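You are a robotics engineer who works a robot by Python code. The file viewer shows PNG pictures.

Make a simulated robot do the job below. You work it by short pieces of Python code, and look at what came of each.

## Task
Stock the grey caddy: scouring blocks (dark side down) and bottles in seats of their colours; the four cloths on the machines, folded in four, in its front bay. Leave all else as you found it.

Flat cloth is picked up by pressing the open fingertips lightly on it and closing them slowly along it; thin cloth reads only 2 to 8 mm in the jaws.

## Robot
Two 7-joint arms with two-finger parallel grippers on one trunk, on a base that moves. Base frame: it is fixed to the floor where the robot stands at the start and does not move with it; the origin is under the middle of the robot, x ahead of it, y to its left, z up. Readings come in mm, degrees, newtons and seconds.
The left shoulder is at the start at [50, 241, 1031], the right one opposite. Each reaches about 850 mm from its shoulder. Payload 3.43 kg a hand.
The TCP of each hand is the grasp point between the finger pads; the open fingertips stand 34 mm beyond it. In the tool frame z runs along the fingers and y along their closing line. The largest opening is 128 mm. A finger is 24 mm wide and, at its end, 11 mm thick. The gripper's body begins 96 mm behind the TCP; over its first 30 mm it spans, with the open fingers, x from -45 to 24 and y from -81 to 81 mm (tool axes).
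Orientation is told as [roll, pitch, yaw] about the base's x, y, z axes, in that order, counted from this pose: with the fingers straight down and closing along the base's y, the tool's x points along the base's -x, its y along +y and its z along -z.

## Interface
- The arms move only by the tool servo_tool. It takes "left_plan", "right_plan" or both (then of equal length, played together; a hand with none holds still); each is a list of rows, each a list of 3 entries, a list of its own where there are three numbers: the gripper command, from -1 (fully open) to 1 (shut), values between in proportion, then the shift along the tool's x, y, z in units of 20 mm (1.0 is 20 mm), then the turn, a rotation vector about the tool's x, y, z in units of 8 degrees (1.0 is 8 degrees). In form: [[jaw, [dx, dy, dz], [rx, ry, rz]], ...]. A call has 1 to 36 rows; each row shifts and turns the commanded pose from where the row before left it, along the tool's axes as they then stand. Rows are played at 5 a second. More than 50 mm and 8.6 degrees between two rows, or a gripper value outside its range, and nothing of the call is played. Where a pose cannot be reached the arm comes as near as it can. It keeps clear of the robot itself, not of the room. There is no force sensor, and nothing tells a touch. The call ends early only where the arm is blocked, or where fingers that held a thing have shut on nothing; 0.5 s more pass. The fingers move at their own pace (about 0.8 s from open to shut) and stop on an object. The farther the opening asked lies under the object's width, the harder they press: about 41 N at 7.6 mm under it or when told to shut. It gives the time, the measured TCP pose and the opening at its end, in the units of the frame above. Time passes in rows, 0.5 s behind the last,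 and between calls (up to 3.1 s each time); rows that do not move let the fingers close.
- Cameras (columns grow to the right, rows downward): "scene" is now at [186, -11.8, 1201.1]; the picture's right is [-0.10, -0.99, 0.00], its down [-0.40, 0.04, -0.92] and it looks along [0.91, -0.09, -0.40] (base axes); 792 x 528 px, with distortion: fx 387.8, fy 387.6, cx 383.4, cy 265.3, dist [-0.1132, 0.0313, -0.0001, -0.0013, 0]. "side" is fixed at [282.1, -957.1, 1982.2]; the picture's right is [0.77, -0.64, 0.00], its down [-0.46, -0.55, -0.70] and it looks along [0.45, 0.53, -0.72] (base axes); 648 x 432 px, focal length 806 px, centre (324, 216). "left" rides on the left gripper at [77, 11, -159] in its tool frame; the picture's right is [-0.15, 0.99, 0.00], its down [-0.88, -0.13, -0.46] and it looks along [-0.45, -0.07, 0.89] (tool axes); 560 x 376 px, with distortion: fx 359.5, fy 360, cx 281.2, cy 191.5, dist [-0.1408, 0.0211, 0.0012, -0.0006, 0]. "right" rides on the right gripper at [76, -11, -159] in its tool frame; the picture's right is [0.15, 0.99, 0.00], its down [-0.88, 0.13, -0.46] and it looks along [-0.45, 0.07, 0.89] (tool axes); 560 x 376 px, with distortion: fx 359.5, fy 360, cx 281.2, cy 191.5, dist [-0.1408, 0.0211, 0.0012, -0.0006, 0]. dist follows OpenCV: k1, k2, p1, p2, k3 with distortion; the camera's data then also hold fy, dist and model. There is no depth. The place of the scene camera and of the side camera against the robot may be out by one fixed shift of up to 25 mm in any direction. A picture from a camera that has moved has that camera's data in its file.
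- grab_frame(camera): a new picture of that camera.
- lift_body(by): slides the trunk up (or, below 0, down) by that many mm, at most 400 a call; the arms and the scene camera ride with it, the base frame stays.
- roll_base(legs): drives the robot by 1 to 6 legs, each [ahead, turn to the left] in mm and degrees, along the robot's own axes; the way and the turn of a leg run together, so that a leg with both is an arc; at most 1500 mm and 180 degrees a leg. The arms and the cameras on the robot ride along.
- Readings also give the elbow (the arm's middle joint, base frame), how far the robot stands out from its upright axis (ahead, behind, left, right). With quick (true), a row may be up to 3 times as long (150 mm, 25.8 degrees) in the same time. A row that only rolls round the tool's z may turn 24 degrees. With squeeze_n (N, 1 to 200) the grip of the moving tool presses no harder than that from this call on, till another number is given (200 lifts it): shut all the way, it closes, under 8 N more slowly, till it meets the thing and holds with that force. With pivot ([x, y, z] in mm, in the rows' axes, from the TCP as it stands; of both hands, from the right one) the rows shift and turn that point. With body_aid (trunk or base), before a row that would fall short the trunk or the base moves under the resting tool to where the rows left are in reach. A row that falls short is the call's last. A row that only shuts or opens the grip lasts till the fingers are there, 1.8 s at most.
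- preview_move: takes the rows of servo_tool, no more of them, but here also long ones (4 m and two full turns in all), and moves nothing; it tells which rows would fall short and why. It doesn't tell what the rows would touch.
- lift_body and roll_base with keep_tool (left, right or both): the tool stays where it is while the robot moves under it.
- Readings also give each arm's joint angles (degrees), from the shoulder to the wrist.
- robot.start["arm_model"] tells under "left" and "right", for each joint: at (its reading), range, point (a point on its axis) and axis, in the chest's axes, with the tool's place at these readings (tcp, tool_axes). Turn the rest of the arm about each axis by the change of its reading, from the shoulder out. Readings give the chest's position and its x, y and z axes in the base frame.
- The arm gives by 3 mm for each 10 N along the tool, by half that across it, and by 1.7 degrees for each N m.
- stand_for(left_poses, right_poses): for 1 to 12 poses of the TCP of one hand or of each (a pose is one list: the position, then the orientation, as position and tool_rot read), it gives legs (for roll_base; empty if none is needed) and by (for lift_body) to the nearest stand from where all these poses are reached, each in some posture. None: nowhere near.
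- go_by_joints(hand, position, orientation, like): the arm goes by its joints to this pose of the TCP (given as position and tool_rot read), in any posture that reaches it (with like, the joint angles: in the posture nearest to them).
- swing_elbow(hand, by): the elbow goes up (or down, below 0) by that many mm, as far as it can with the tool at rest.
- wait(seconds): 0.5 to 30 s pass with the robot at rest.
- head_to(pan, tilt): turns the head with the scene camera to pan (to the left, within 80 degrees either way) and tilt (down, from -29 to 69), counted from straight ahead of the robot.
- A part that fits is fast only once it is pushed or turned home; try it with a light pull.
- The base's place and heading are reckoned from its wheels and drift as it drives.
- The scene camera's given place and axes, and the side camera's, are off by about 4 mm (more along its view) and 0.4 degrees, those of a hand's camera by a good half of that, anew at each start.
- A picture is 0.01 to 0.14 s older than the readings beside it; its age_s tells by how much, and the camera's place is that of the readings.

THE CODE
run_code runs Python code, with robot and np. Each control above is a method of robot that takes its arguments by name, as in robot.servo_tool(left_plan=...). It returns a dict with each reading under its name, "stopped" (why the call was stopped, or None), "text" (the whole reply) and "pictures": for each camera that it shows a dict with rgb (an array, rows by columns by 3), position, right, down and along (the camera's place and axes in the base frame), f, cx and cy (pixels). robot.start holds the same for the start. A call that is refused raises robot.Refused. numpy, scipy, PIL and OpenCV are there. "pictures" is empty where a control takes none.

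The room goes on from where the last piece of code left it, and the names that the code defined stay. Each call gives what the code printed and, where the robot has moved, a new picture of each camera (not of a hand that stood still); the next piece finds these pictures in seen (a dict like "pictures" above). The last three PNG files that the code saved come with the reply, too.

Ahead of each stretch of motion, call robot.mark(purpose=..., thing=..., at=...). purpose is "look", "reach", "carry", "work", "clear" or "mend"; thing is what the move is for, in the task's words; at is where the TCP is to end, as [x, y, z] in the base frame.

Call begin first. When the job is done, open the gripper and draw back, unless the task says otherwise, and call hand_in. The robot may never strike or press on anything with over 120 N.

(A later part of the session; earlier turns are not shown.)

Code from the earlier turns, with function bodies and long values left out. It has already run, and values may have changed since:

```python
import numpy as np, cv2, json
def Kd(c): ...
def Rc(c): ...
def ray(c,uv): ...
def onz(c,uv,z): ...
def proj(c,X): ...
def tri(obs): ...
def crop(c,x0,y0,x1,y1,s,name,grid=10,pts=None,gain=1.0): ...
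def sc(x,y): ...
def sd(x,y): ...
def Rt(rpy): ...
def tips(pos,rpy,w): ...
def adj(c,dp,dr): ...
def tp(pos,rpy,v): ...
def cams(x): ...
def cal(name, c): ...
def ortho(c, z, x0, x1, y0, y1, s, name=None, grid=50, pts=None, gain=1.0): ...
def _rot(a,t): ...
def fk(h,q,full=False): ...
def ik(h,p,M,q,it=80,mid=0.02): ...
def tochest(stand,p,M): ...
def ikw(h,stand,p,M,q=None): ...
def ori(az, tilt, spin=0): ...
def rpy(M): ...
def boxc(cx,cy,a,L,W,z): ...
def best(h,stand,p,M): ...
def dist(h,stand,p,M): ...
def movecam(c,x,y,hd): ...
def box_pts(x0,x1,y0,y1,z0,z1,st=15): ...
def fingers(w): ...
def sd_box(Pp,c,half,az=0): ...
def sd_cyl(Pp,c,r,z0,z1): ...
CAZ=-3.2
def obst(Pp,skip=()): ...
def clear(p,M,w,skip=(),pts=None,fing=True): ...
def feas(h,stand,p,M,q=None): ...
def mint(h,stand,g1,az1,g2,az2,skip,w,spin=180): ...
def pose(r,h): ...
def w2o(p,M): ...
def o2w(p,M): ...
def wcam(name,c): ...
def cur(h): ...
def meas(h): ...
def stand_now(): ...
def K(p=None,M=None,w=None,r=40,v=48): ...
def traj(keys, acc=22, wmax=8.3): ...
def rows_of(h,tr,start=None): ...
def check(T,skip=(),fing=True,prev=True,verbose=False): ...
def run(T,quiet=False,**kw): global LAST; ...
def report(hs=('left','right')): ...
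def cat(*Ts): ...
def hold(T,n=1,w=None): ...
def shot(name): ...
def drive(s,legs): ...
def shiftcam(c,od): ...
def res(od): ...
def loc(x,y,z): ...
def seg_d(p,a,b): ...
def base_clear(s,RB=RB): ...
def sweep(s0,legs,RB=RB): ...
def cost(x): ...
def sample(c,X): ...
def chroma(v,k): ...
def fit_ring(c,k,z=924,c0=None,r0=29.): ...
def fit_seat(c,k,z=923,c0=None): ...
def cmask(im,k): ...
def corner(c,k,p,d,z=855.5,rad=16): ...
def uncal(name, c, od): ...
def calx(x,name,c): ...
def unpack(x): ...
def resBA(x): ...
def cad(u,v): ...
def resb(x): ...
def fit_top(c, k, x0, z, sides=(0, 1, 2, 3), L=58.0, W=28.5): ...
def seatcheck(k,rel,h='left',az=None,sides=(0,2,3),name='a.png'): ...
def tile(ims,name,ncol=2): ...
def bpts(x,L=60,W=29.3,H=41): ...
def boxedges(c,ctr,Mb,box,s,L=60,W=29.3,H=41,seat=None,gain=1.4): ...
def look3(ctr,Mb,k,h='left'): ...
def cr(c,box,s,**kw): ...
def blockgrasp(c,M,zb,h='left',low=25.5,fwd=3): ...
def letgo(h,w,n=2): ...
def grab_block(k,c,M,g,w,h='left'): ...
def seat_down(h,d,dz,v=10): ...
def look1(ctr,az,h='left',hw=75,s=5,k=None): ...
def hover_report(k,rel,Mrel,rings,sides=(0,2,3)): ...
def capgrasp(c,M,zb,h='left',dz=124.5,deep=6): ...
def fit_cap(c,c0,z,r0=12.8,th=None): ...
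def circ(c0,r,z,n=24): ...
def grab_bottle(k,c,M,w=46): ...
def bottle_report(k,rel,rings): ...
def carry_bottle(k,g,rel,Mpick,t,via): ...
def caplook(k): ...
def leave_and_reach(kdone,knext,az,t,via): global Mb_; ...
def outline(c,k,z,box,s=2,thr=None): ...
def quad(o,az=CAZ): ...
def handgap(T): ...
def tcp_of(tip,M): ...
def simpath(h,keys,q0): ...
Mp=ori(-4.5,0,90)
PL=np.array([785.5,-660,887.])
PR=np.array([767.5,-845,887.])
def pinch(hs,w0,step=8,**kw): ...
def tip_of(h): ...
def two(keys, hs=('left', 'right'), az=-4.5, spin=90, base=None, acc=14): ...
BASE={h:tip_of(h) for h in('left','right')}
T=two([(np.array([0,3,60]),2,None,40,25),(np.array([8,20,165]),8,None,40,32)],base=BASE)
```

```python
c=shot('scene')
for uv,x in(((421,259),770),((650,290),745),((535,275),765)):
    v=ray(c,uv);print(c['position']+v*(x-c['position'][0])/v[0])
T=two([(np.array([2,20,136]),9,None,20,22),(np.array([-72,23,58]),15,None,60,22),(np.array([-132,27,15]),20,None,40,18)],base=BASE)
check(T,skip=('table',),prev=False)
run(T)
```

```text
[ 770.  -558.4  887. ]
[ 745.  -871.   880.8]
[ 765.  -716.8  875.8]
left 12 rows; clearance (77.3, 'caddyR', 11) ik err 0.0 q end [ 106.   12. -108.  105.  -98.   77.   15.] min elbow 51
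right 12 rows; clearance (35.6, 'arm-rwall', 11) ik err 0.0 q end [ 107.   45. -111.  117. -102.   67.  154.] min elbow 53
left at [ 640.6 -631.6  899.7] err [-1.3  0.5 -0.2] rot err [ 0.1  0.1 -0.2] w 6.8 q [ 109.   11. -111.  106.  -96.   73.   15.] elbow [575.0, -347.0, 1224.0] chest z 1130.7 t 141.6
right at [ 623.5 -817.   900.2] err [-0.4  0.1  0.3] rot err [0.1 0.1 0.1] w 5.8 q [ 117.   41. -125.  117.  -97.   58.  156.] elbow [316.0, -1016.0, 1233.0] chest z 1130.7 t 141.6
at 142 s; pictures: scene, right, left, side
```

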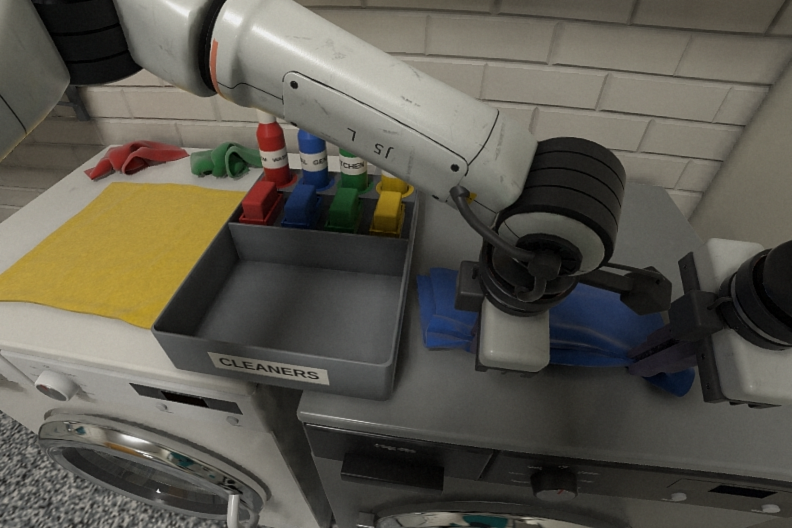

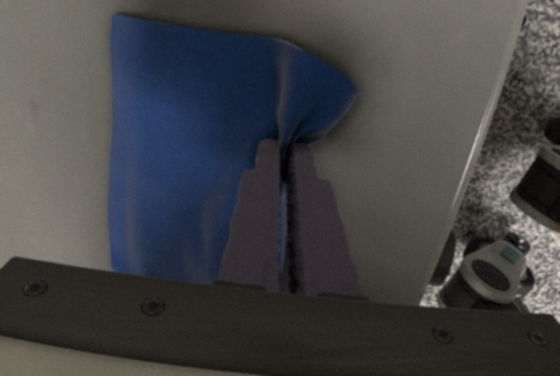

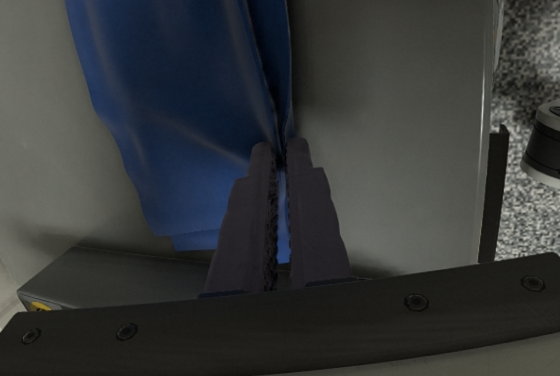

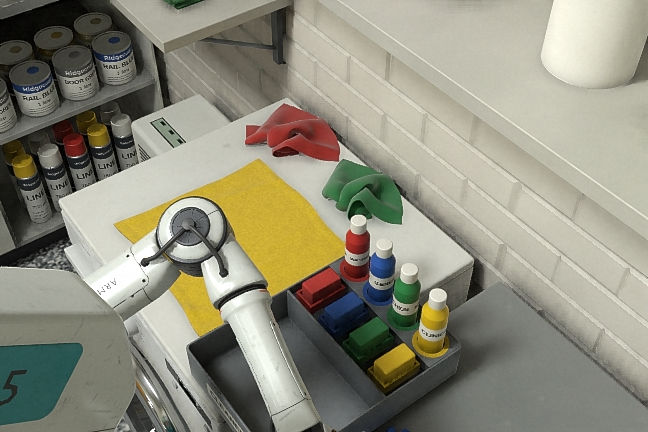

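```python
robot.mark(purpose='clear',thing='blue cloth',at=w2o(cur('left')[0]+[-25,0,55],Mp)[0].tolist())
run({h:[(*cur(h),30)] for h in('left','right')},quiet=True)
(pl_,Ml),(pr_,Mr_)=cur('left'),cur('right')
T=traj({'left':[K(pl_+[-22,2,22],w=40,r=15,v=20),K(pl_+[-25,2,70],w=46,r=35,v=35),K([700,-715,1010],ori(-4.5,0,180),w=50)],
        'right':[K(pr_+[-22,2,22],w=40),K(pr_+[-20,-5,72],w=46),K([690,-925,1040],ori(-4.5,0,90),w=50)]})
check(T,skip=('table',));print(handgap(T))
robot.mark(purpose='reach',thing='blue cloth',at=w2o([700,-720,888],Mp)[0].tolist())
run(T)
tile([ortho(shot(n),857,560,860,-930,-510,2,gain=1.3) for n in('left','scene')],'a.png')
```

```text
left 16 rows; clearance (84.2, 'caddyR', 1) ik err 0.0 q end [ 109.   -7. -101.   49.  -67.   93.   65.] min elbow 49
right 16 rows; clearance (30.1, 'arm-rwall', 3) ik err 0.0 q end [ 113.   32. -104.   63.  -72.   97.  110.] min elbow 63
every row is in reach
39.0
left at [ 699.2 -714.4 1010.5] err [-0.8  0.6  0.5] rot err [ 0.   0.1 -0. ] w 49.8 q [ 110.   -7. -102.   49.  -66.   92.   65.] elbow [543.0, -442.0, 1228.0] chest z 1130.1 t 146.1
right at [ 690.  -924.6 1040.5] err [0.  0.4 0.5] rot err [0.  0.  0.1] w 50.8 q [ 119.   30. -116.   63.  -64.   92.  108.] elbow [354.0, -973.0, 1255.0] chest z 1130.1 t 146.1
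at 146 s; pictures: scene, right, left, side, a.png
```

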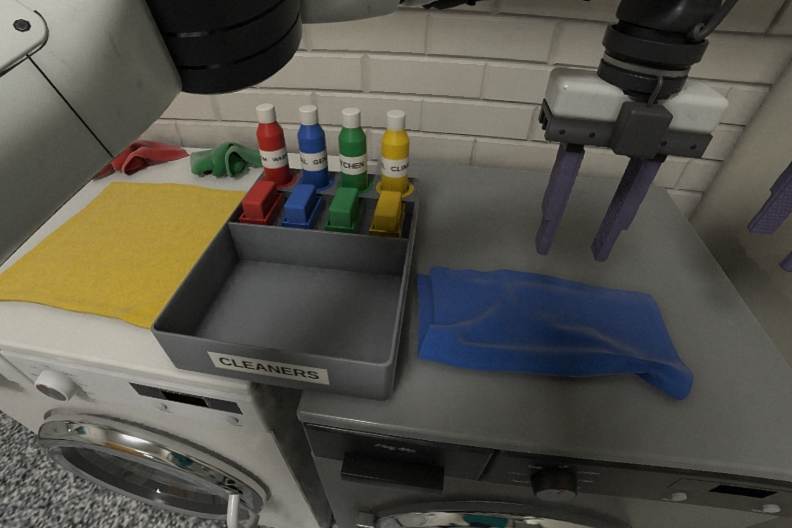

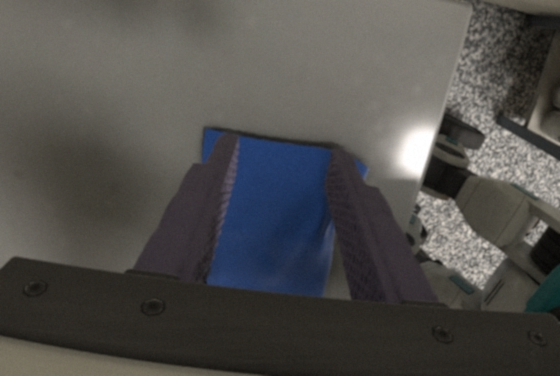

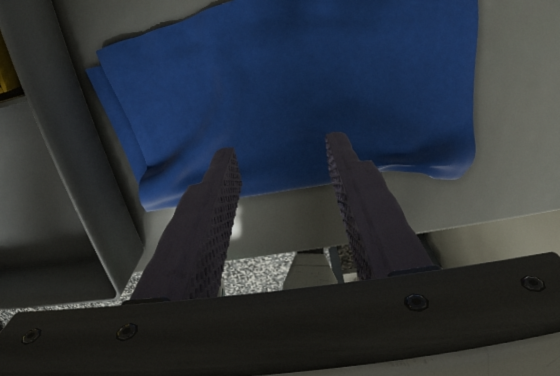

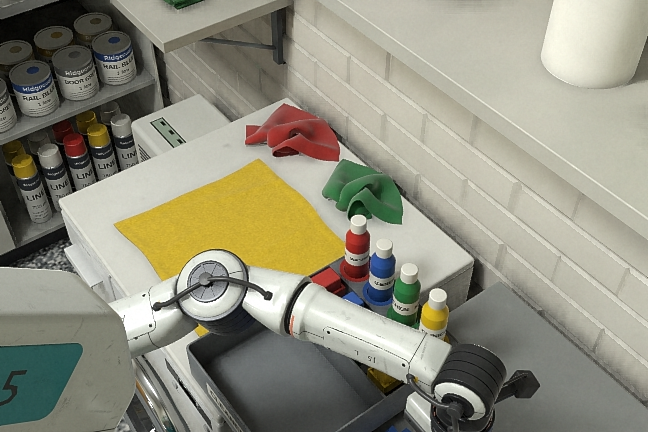

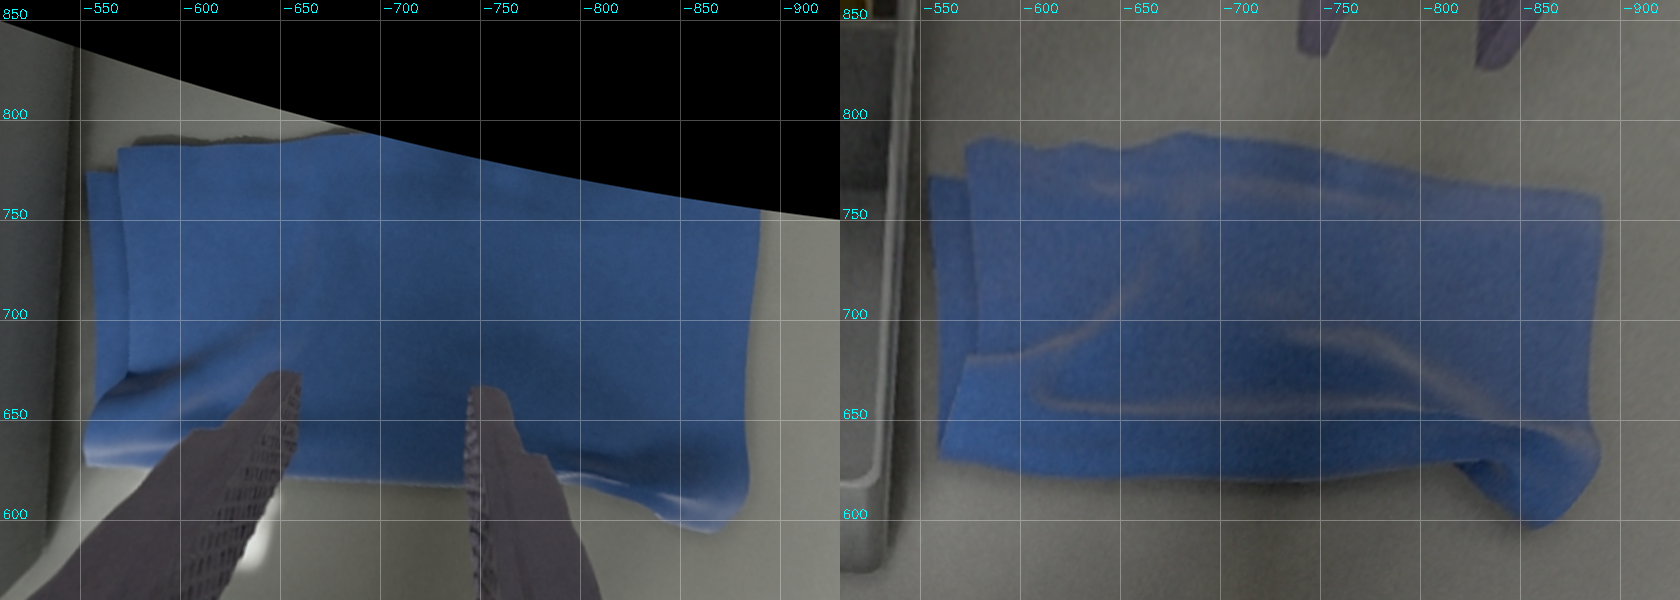

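```python
M2=ori(-4,0,180);P2=np.array([695,-721,888.])
T=traj({'left':[K(P2+[0,0,22],M2,w=42,r=15,v=45),K(P2,M2,w=42,v=10)]})
robot.mark(purpose='reach',thing='blue cloth',at=w2o(P2,M2)[0].tolist())
run(T)
robot.mark(purpose='work',thing='blue cloth, second fold',at=w2o(P2,M2)[0].tolist())
pinch(('left',),42,step=7,squeeze_n=35)
tile([cr(shot('left'),(130,0,430,260),3,gain=1.4,grid=0),cr(shot('scene'),(400,220,700,420),3,gain=1.4,grid=0)],'a.png')
```

```text
left at [ 693.5 -721.2  890.4] err [-1.5 -0.2  2.4] rot err [ 0.   0.1 -0. ] w 40.0 q [ 100.   -8. -110.   54.  -69.   79.   69.] elbow [556.0, -445.0, 1176.0] chest z 1131.2 t 147.7
left at [ 693.7 -721.1  891.1] err [-1.3 -0.1  3.1] rot err [-0.1 -0.3  0.3] w 9.5 q [ 100.   -7. -110.   55.  -70.   79.   69.] elbow [556.0, -444.0, 1177.0] chest z 1131.2 t 149.9
at 150 s; pictures: scene, left, side, a.png
```

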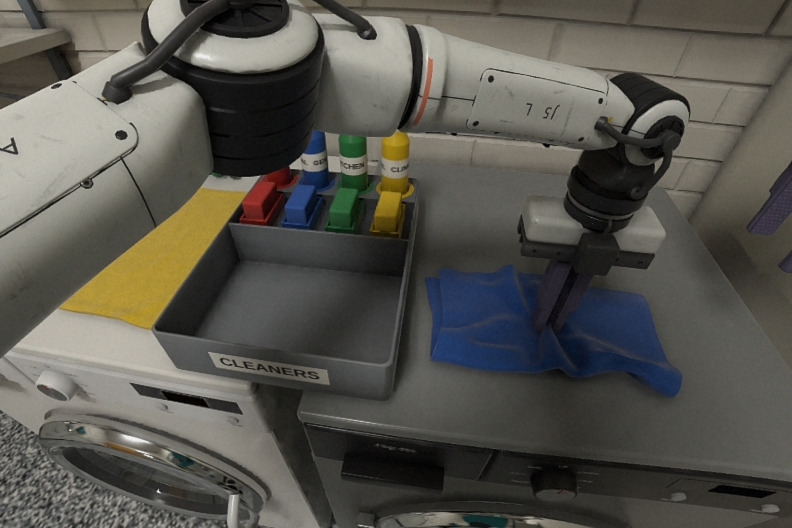

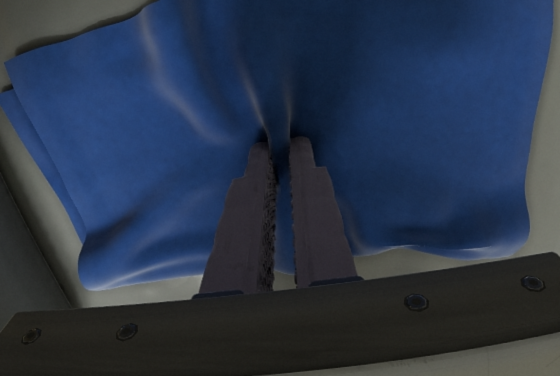

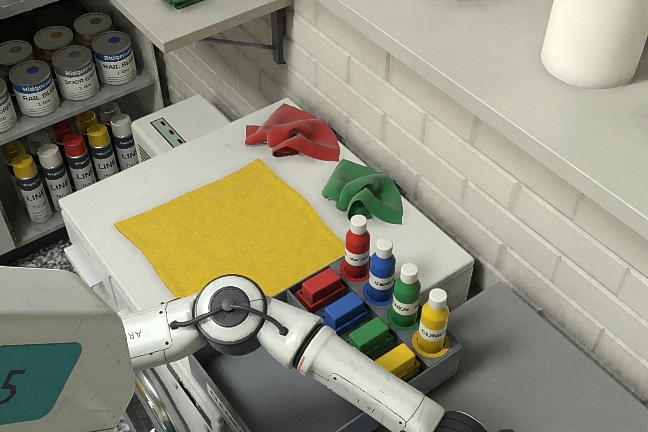

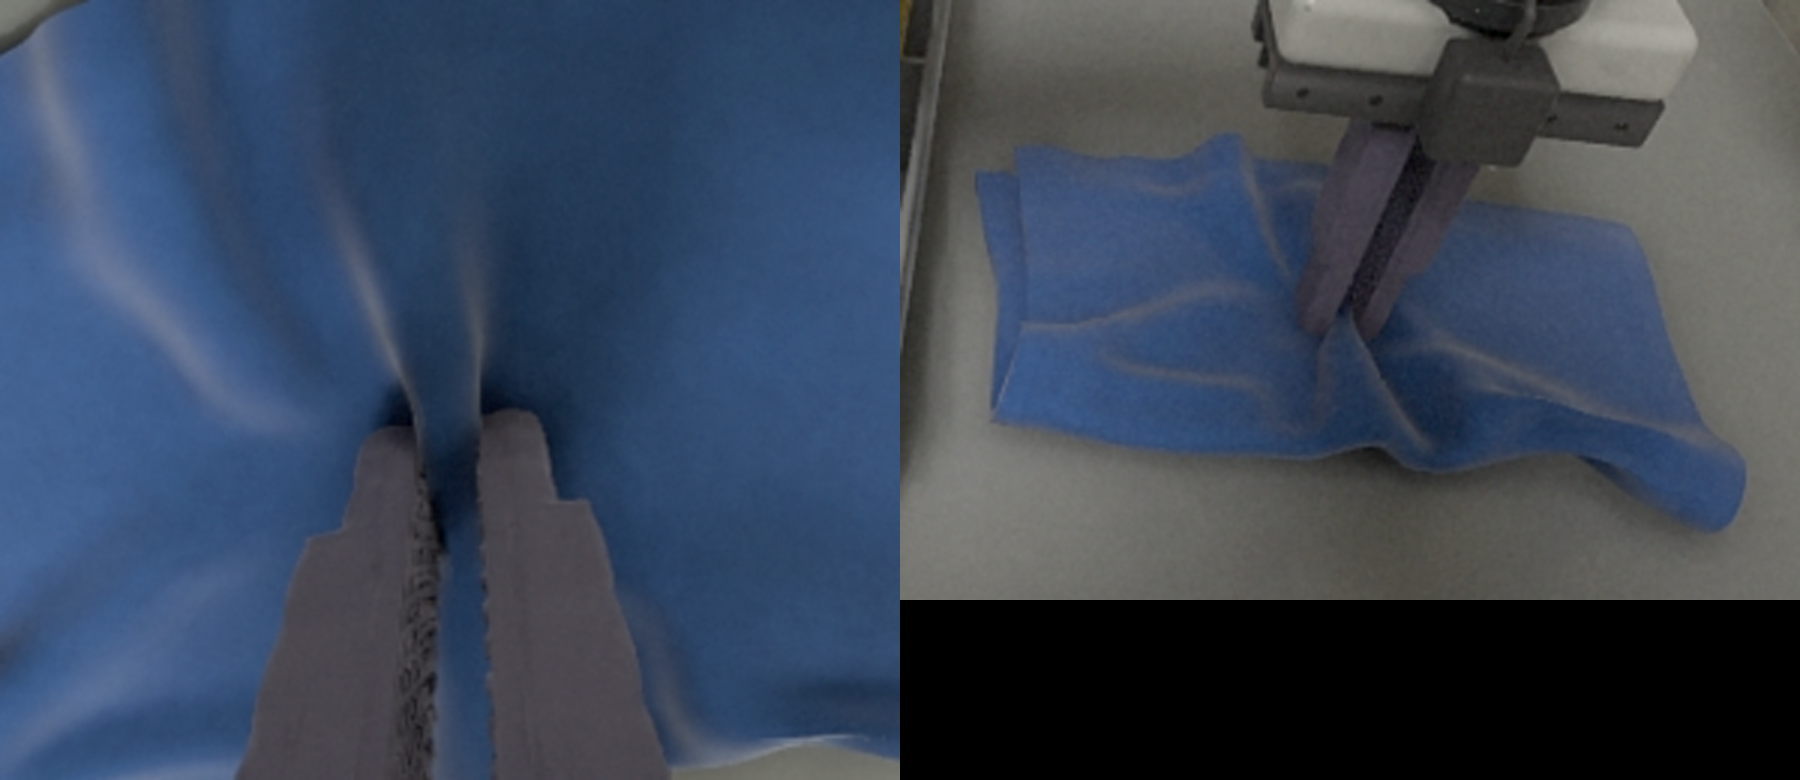

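```python
b=tip_of('left')
T=traj({'left':[K(tcp_of(b+[0,0,70],M2),M2,r=40,v=24),K(tcp_of(b+[-3,8,170],M2),M2,r=40,v=30),K(tcp_of(b+[-10,70,240],M2),M2,v=30)]},acc=14)
check(T,skip=('table',),prev=False)
run(T)
tile([cr(shot('left'),(130,0,430,260),3,gain=1.4,grid=0),cr(shot('scene'),(400,60,700,320),3,gain=1.4,grid=0)],'a.png')
```

```text
left 11 rows; clearance (107.9, 'tshelf', 10) ik err 0.0 q end [121.   2. -98.  56. -60. 102.  66.] min elbow 49
left at [ 683.5 -650.8 1128. ] err [-1.5  0.2  0. ] rot err [ 0.   0.1 -0. ] w 8.2 q [122.   3. -98.  57. -60. 102.  66.] elbow [536.0, -384.0, 1292.0] chest z 1131.2 t 152.6
at 153 s; pictures: scene, left, side, a.png
```

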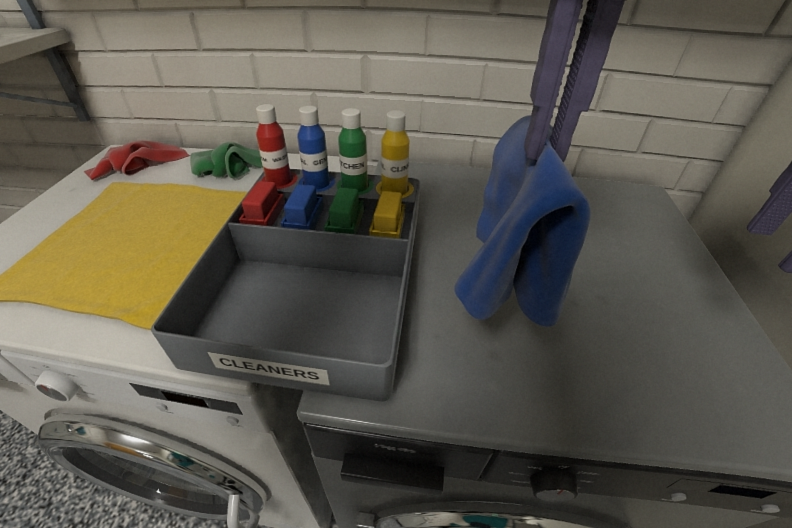

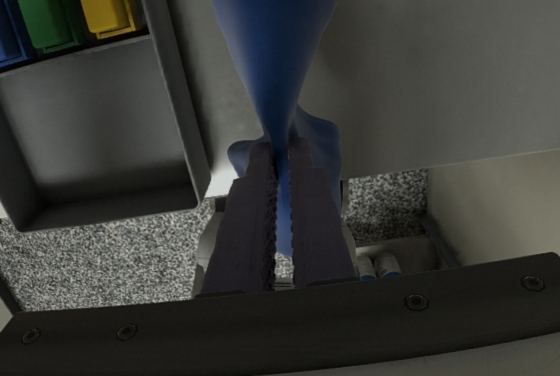

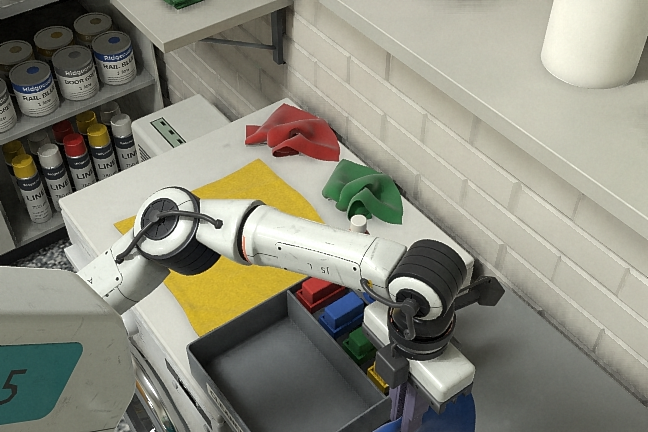

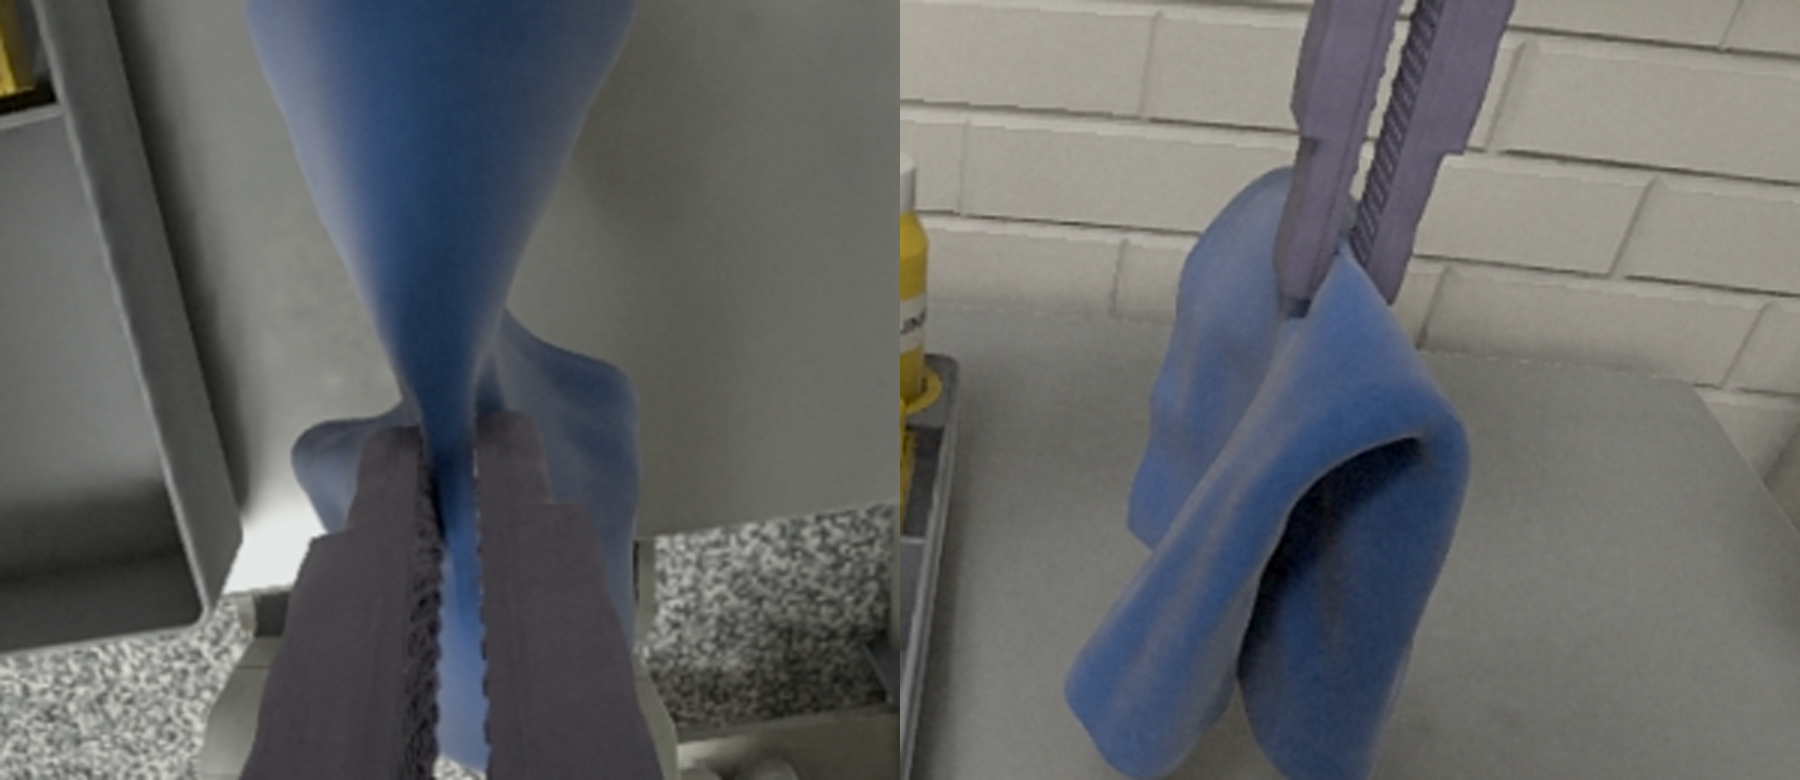

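```python
cl,cs=shot('left'),shot('scene')
print(tri([(cl,(228,153)),(cs,(456,290))]),tri([(cl,(283,256)),(cs,(577,207))]),tip_of('left'))
def roll(az,t,spin):
    # fingers lean sideways: the wrist goes to the left (+y) for t>0
    return _rot([0,0,1],np.radians(az))@_rot([1,0,0],np.radians(-t))@_rot([0,0,1],np.radians(spin))@np.diag([-1.,1,-1])
def bay(u,v,z): return np.r_[cad(-77+u,v),z]
print(bay(0,0,0),bay(0,126,0),bay(0,-126,0),roll(CAZ,20,180)[:,2])
keys=[]
for u,v,z,t,r,vv in[(-6,-135,1062,3,50,30),(-6,-52,1000,8,50,24),(-6,10,930,15,50,22),(-6,66,882,20,20,18)]:
    M=roll(CAZ,t,180);keys.append(K(tcp_of(bay(u,v,z),M),M,r=r,v=vv))
T=traj({'left':keys},acc=14);check(T);print(clear(*cur('left'),10),clear(*T['left'][-1][:2],36))
```

```text
(array([ 647.1, -589.2,  960.9]), [array([2.4, 0.1]), array([-2.1, -0.8])]) (array([ 609.7, -645.6, 1093.6]), [array([18.1,  4. ]), array([-18.3,  -3. ])]) [ 685. -651. 1094.]
[ 681.7 -406.7    0. ] [ 688.8 -280.9    0. ] [ 674.7 -532.5    0. ] [-0.  -0.3 -0.9]
left 19 rows; clearance (25.5, 'caddyL', 18) ik err 0.0 q end [ 98.  78. -98. 111. -74.  75.  42.] min elbow 60
every row is in reach
(np.float64(107.9), 'tshelf') (np.float64(8.6), 'caddyL')
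at 154 s; pictures: scene, side
```

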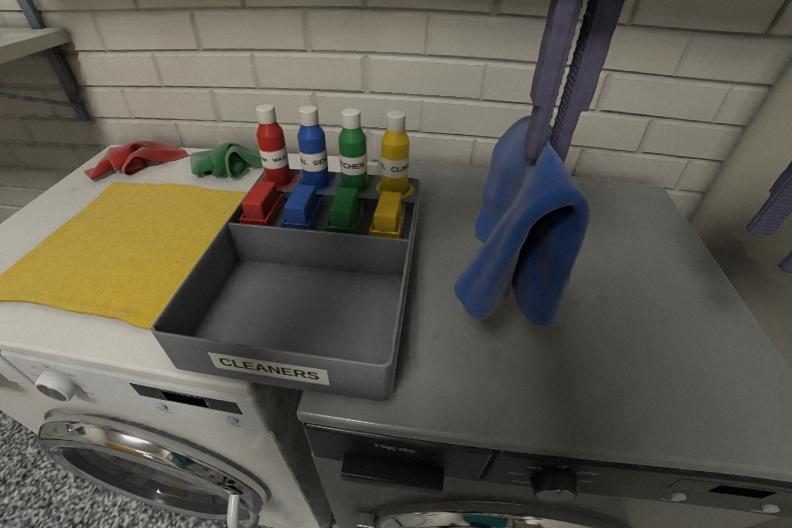

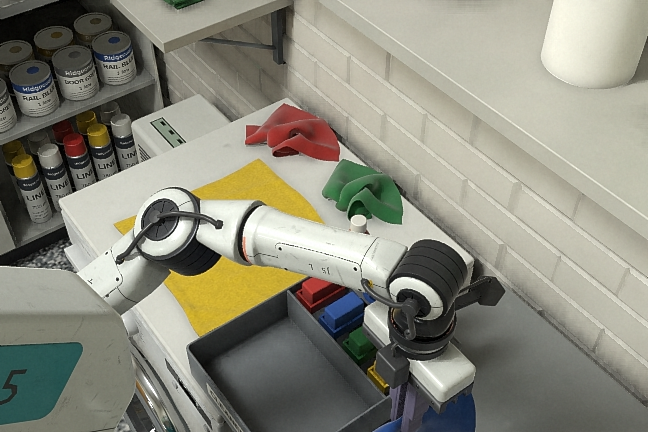

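```python
def baykeys(L,spin=180,sg=1):
    keys=[]
    for u,v,z,t,r,vv in L:
        M=roll(CAZ,t,spin);keys.append(K(tcp_of(bay(u,v,z),M),M,r=r,v=vv))
    return keys
T=traj({'left':baykeys([(-2,-195,1036,2,40,28),(-6,-80,1018,6,50,26),(-6,-15,975,12,50,22)])},acc=14);check(T,prev=False)
robot.mark(purpose='carry',thing='blue cloth',at=w2o(bay(-6,66,914),M2)[0].tolist())
run(T)
```

```text
left 13 rows; clearance (89.7, 'caddyfront', 12) ik err 0.0 q end [ 114.   59. -100.  109.  -69.   86.   62.] min elbow 60
left at [ 674.7 -413.8 1008.3] err [-0.6  0.5  0. ] rot err [-0.  -0.1 -0.2] w 8.2 q [ 116.   59. -102.  110.  -68.   85.   61.] elbow [503.0, -104.0, 1205.0] chest z 1130.5 t 157.8
at 158 s; pictures: scene, left, side
```

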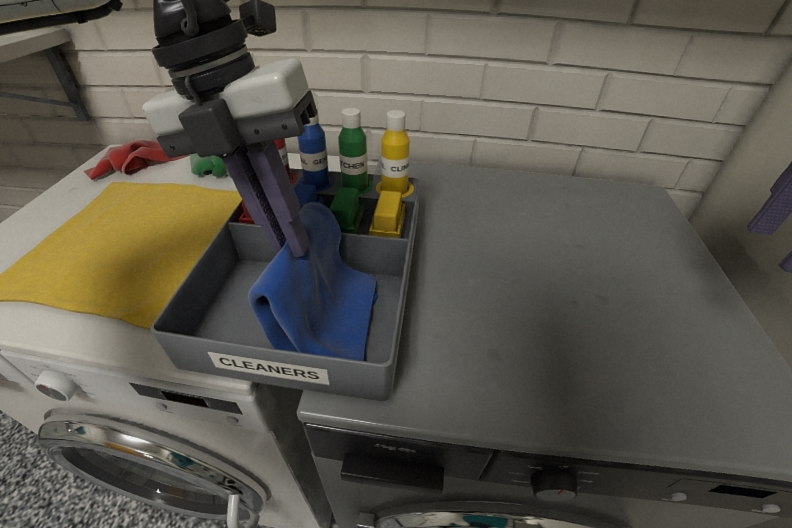

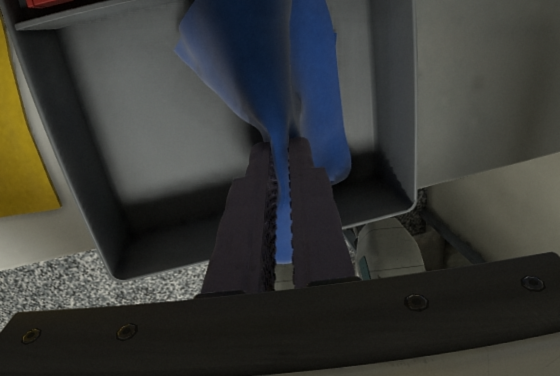

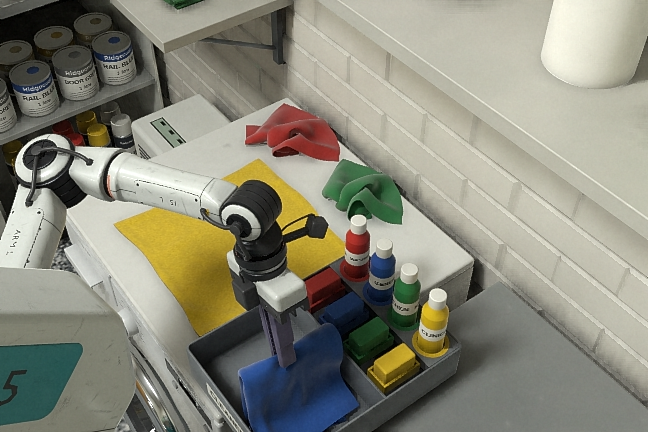

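```python
cl,cs,cd=shot('left'),shot('scene'),shot('side')
tile([cr(cl,(150,0,390,220),3,gain=1.7,grid=20),cr(cs,(230,190,410,380),4,gain=1.7,grid=20),cr(cd,(225,310,385,432),4,gain=1.5,grid=20)],'a.png',3)
for z in(856,900,940,970):
    X=onz(cl,(177,47),z);print(X,proj(cs,X),proj(cd,X))
```

```text
[ 742.9 -371.6  856. ] [286.2 279.7] [301.6 358.4]
[ 744.2 -374.9  900. ] [283.4 256. ] [303.2 343.6]
[ 745.4 -377.9  940. ] [280.6 232.1] [304.7 329.5]
[ 746.3 -380.2  970. ] [278.3 212.4] [305.8 318.5]
at 158 s; pictures: none, as the robot has not moved
```

View /workdir/runs/start0/a.png

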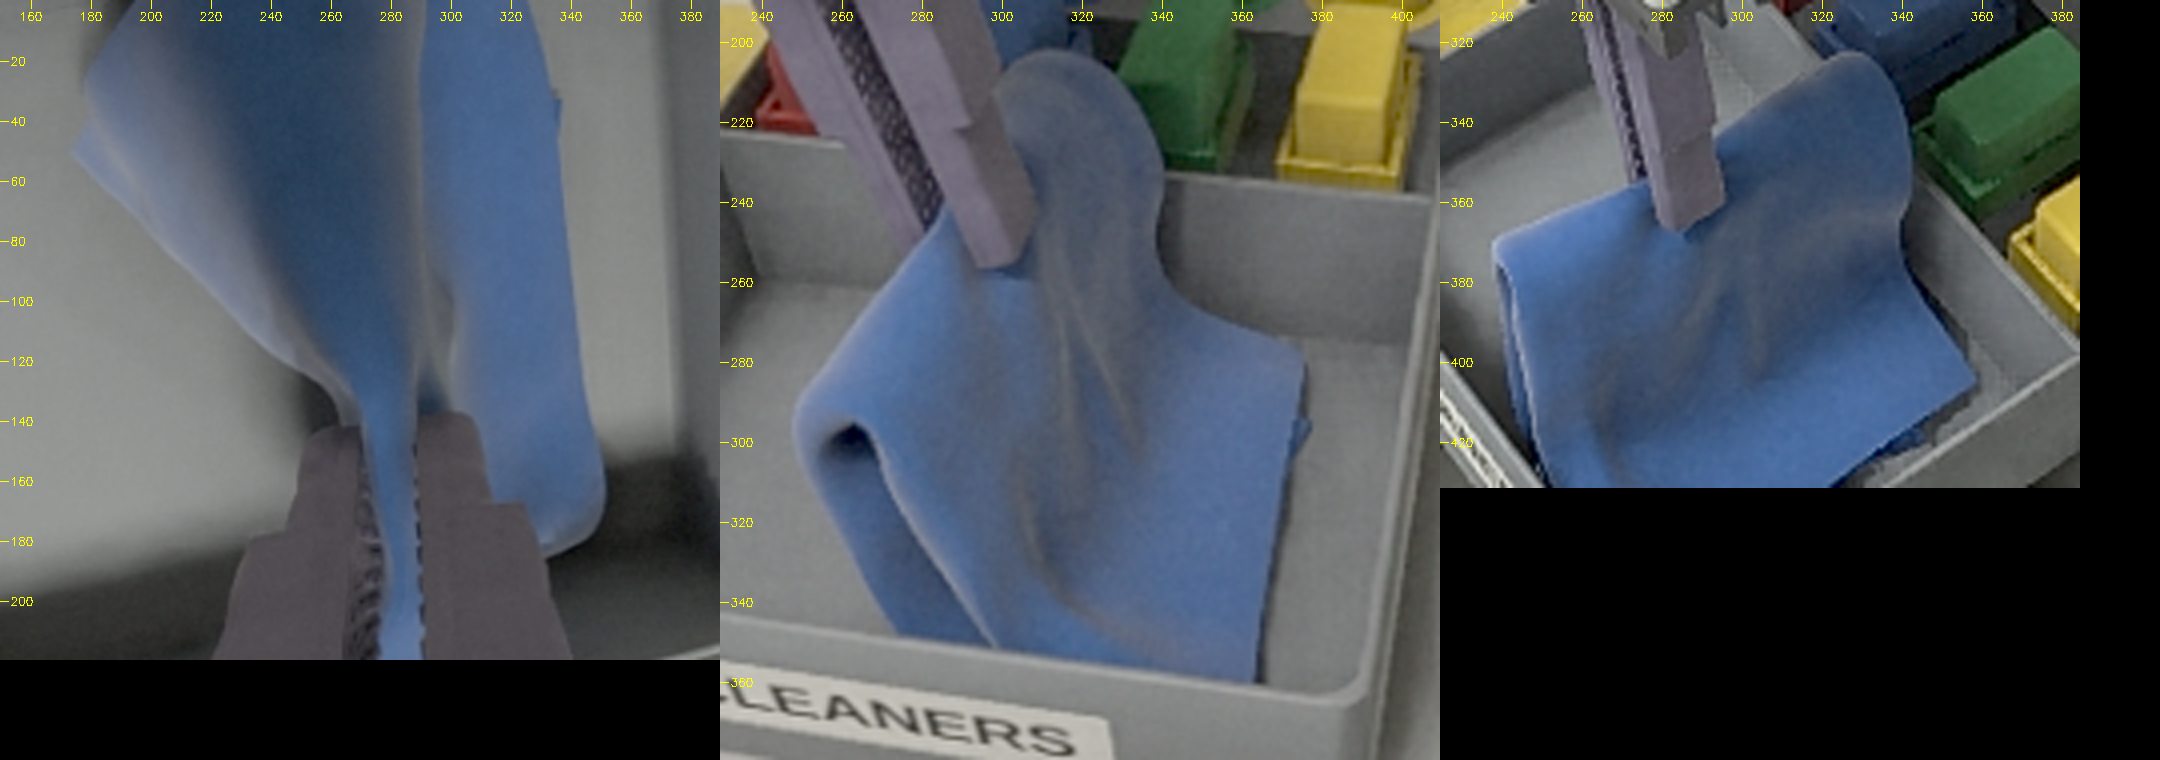

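```python
T=traj({'left':baykeys([(-5,30,952,15,30,20),(-5,70,884,18,20,18)])},acc=14);check(T,prev=False);print(clear(*T['left'][-1][:2],32))
run(T)
```

```text
left 8 rows; clearance (23.3, 'caddyL', 7) ik err 0.0 q end [ 99.  78. -99. 111. -75.  77.  43.] min elbow 110
(np.float64(7.7), 'caddyL')
left at [ 680.6 -326.1  916.2] err [-0.6 -0.1 -0.1] rot err [ 0.2  0.1 -0.3] w 8.2 q [ 108.   77. -109.  111.  -74.   75.   43.] elbow [443.0, -43.0, 1152.0] chest z 1130.5 t 160.4
at 160 s; pictures: scene, left, side
```

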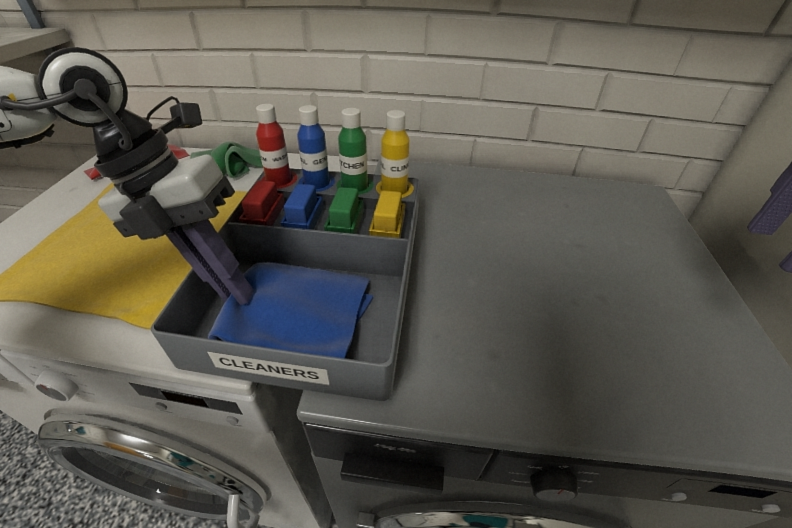

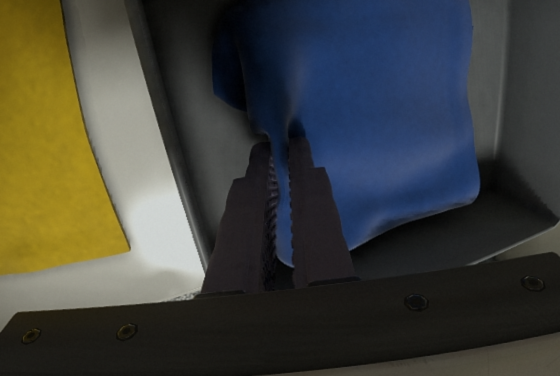

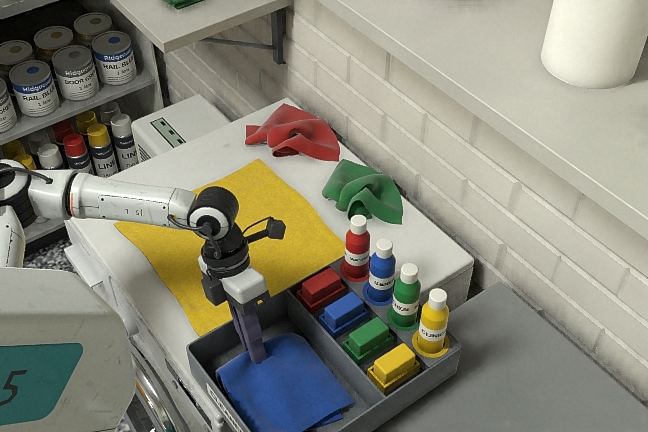

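```python
cl,cs,cd=shot('left'),shot('scene'),shot('side')
tile([cr(cl,(170,0,330,160),4,gain=2.4,grid=20),ortho(cl,862,580,790,-540,-270,3,gain=2.0),ortho(cd,862,580,790,-540,-270,3,gain=1.5),ortho(cs,862,580,790,-540,-270,3,gain=1.5)],'a.png',2)
robot.wait
```

```text
at 160 s; pictures: a.png
```

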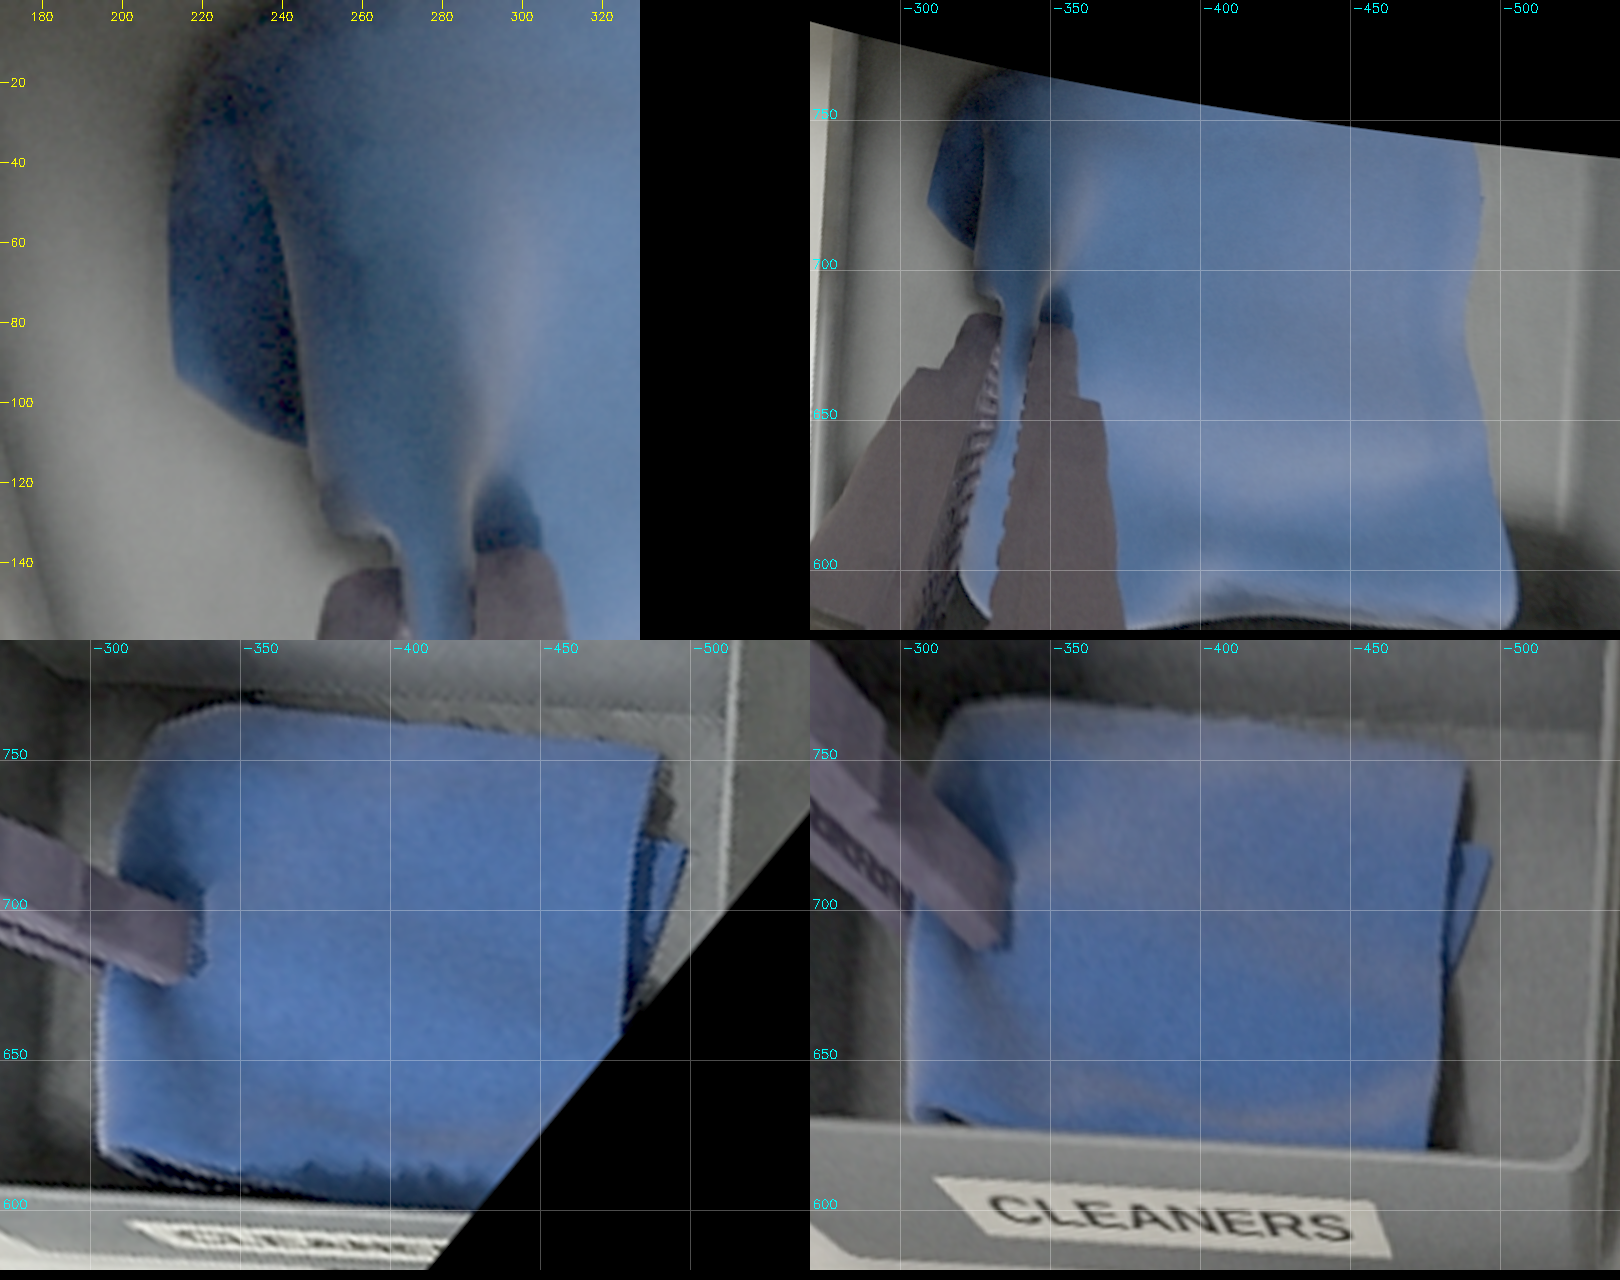

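View /workdir/runs/start0/a.png

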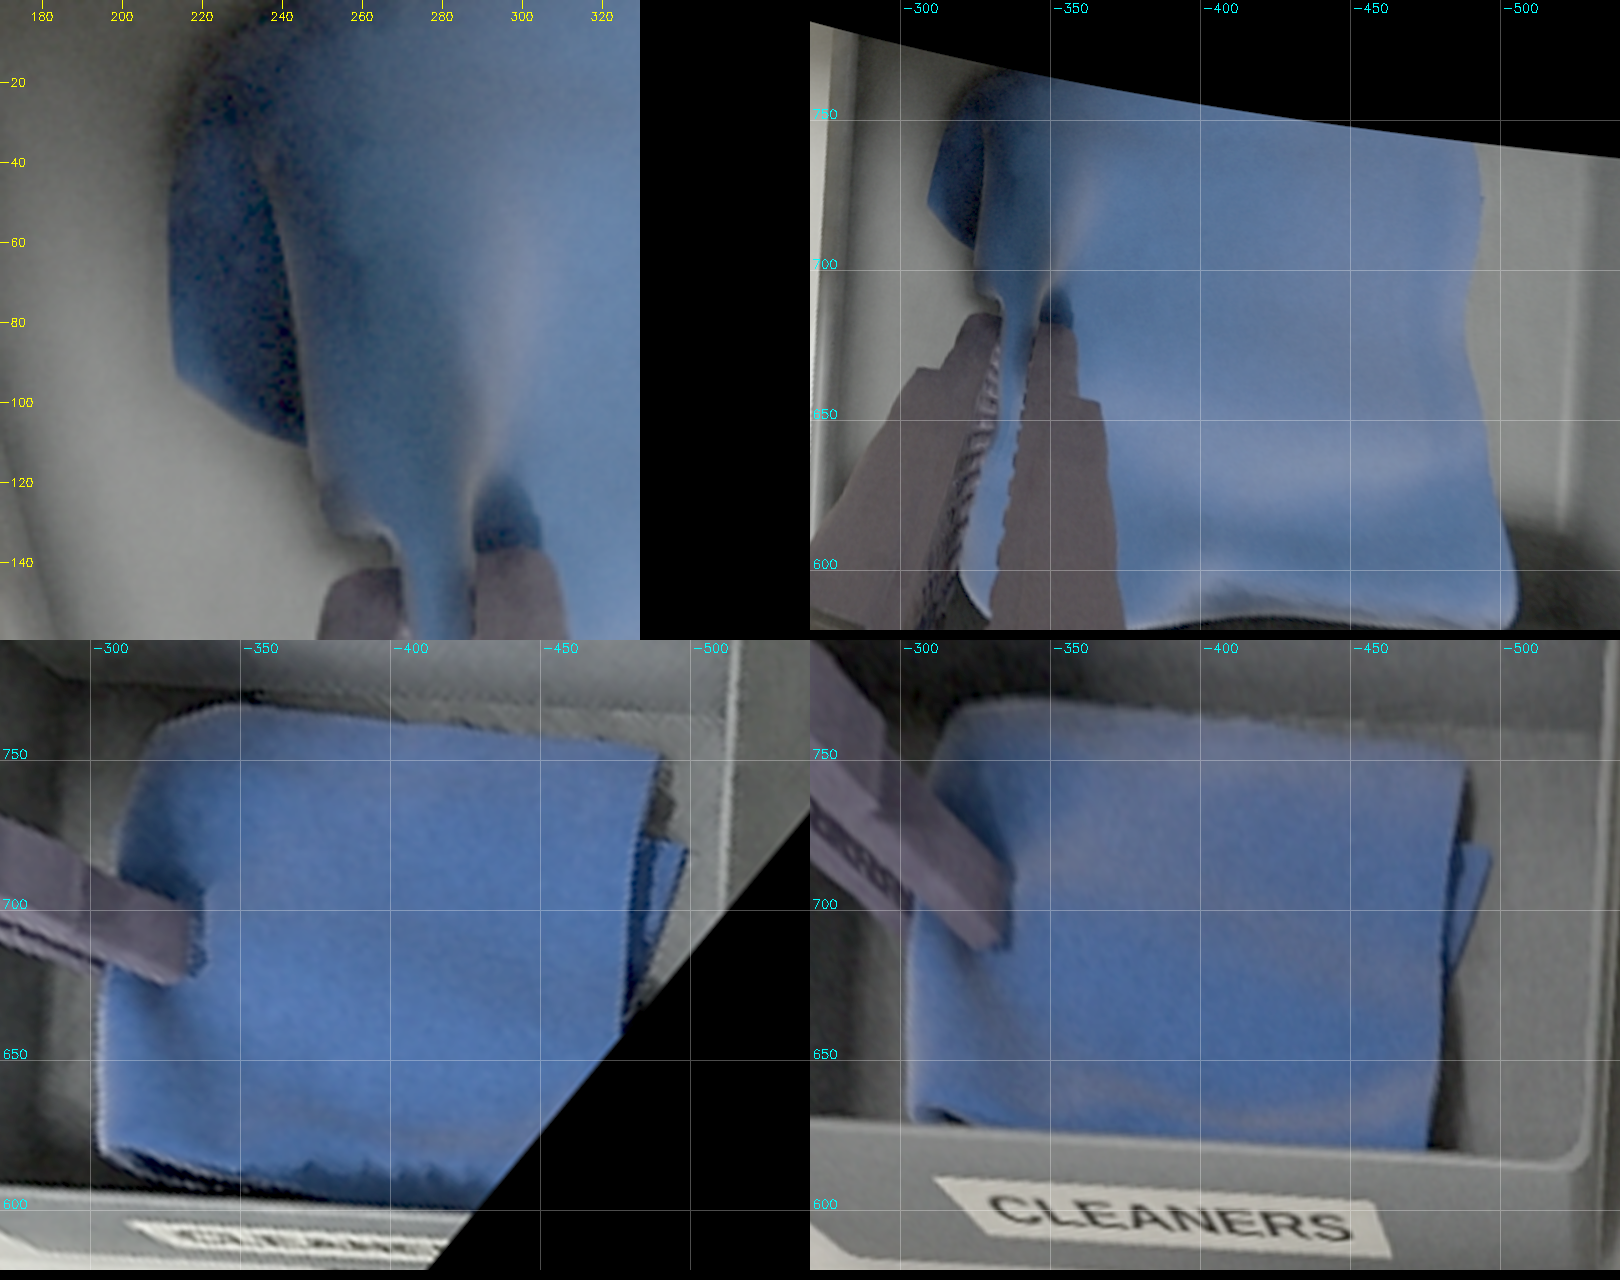

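```python
T=traj({'left':baykeys([(-5,20,985,10,60,30),(-4,-40,1095,3,70,34),(-2,-205,1095,0,40,34),(-2,-222,1040,0,20,26)])},acc=14);check(T,prev=False)
robot.mark(purpose='mend',thing='blue cloth',at=w2o(*T['left'][-1][:2])[0].tolist())
run(T)
cl,cs=shot('left'),shot('scene')
tile([cr(cl,(150,0,410,270),3,gain=1.7,grid=20),cr(cs,(400,120,600,390),3,gain=1.7,grid=20)],'a.png',2)
```

```text
left 16 rows; clearance (31.1, 'caddyL', 0) ik err 0.0 q end [ 120.   11. -101.   75.  -60.   93.   73.] min elbow 73
left at [ 665.9 -627.9 1073.9] err [-1.4  0.4 -0.1] rot err [-0.3  0.2  0.1] w 8.0 q [ 120.   11. -100.   75.  -61.   94.   74.] elbow [552.0, -340.0, 1279.0] chest z 1130.5 t 164.2
at 164 s; pictures: scene, left, side, a.png
```

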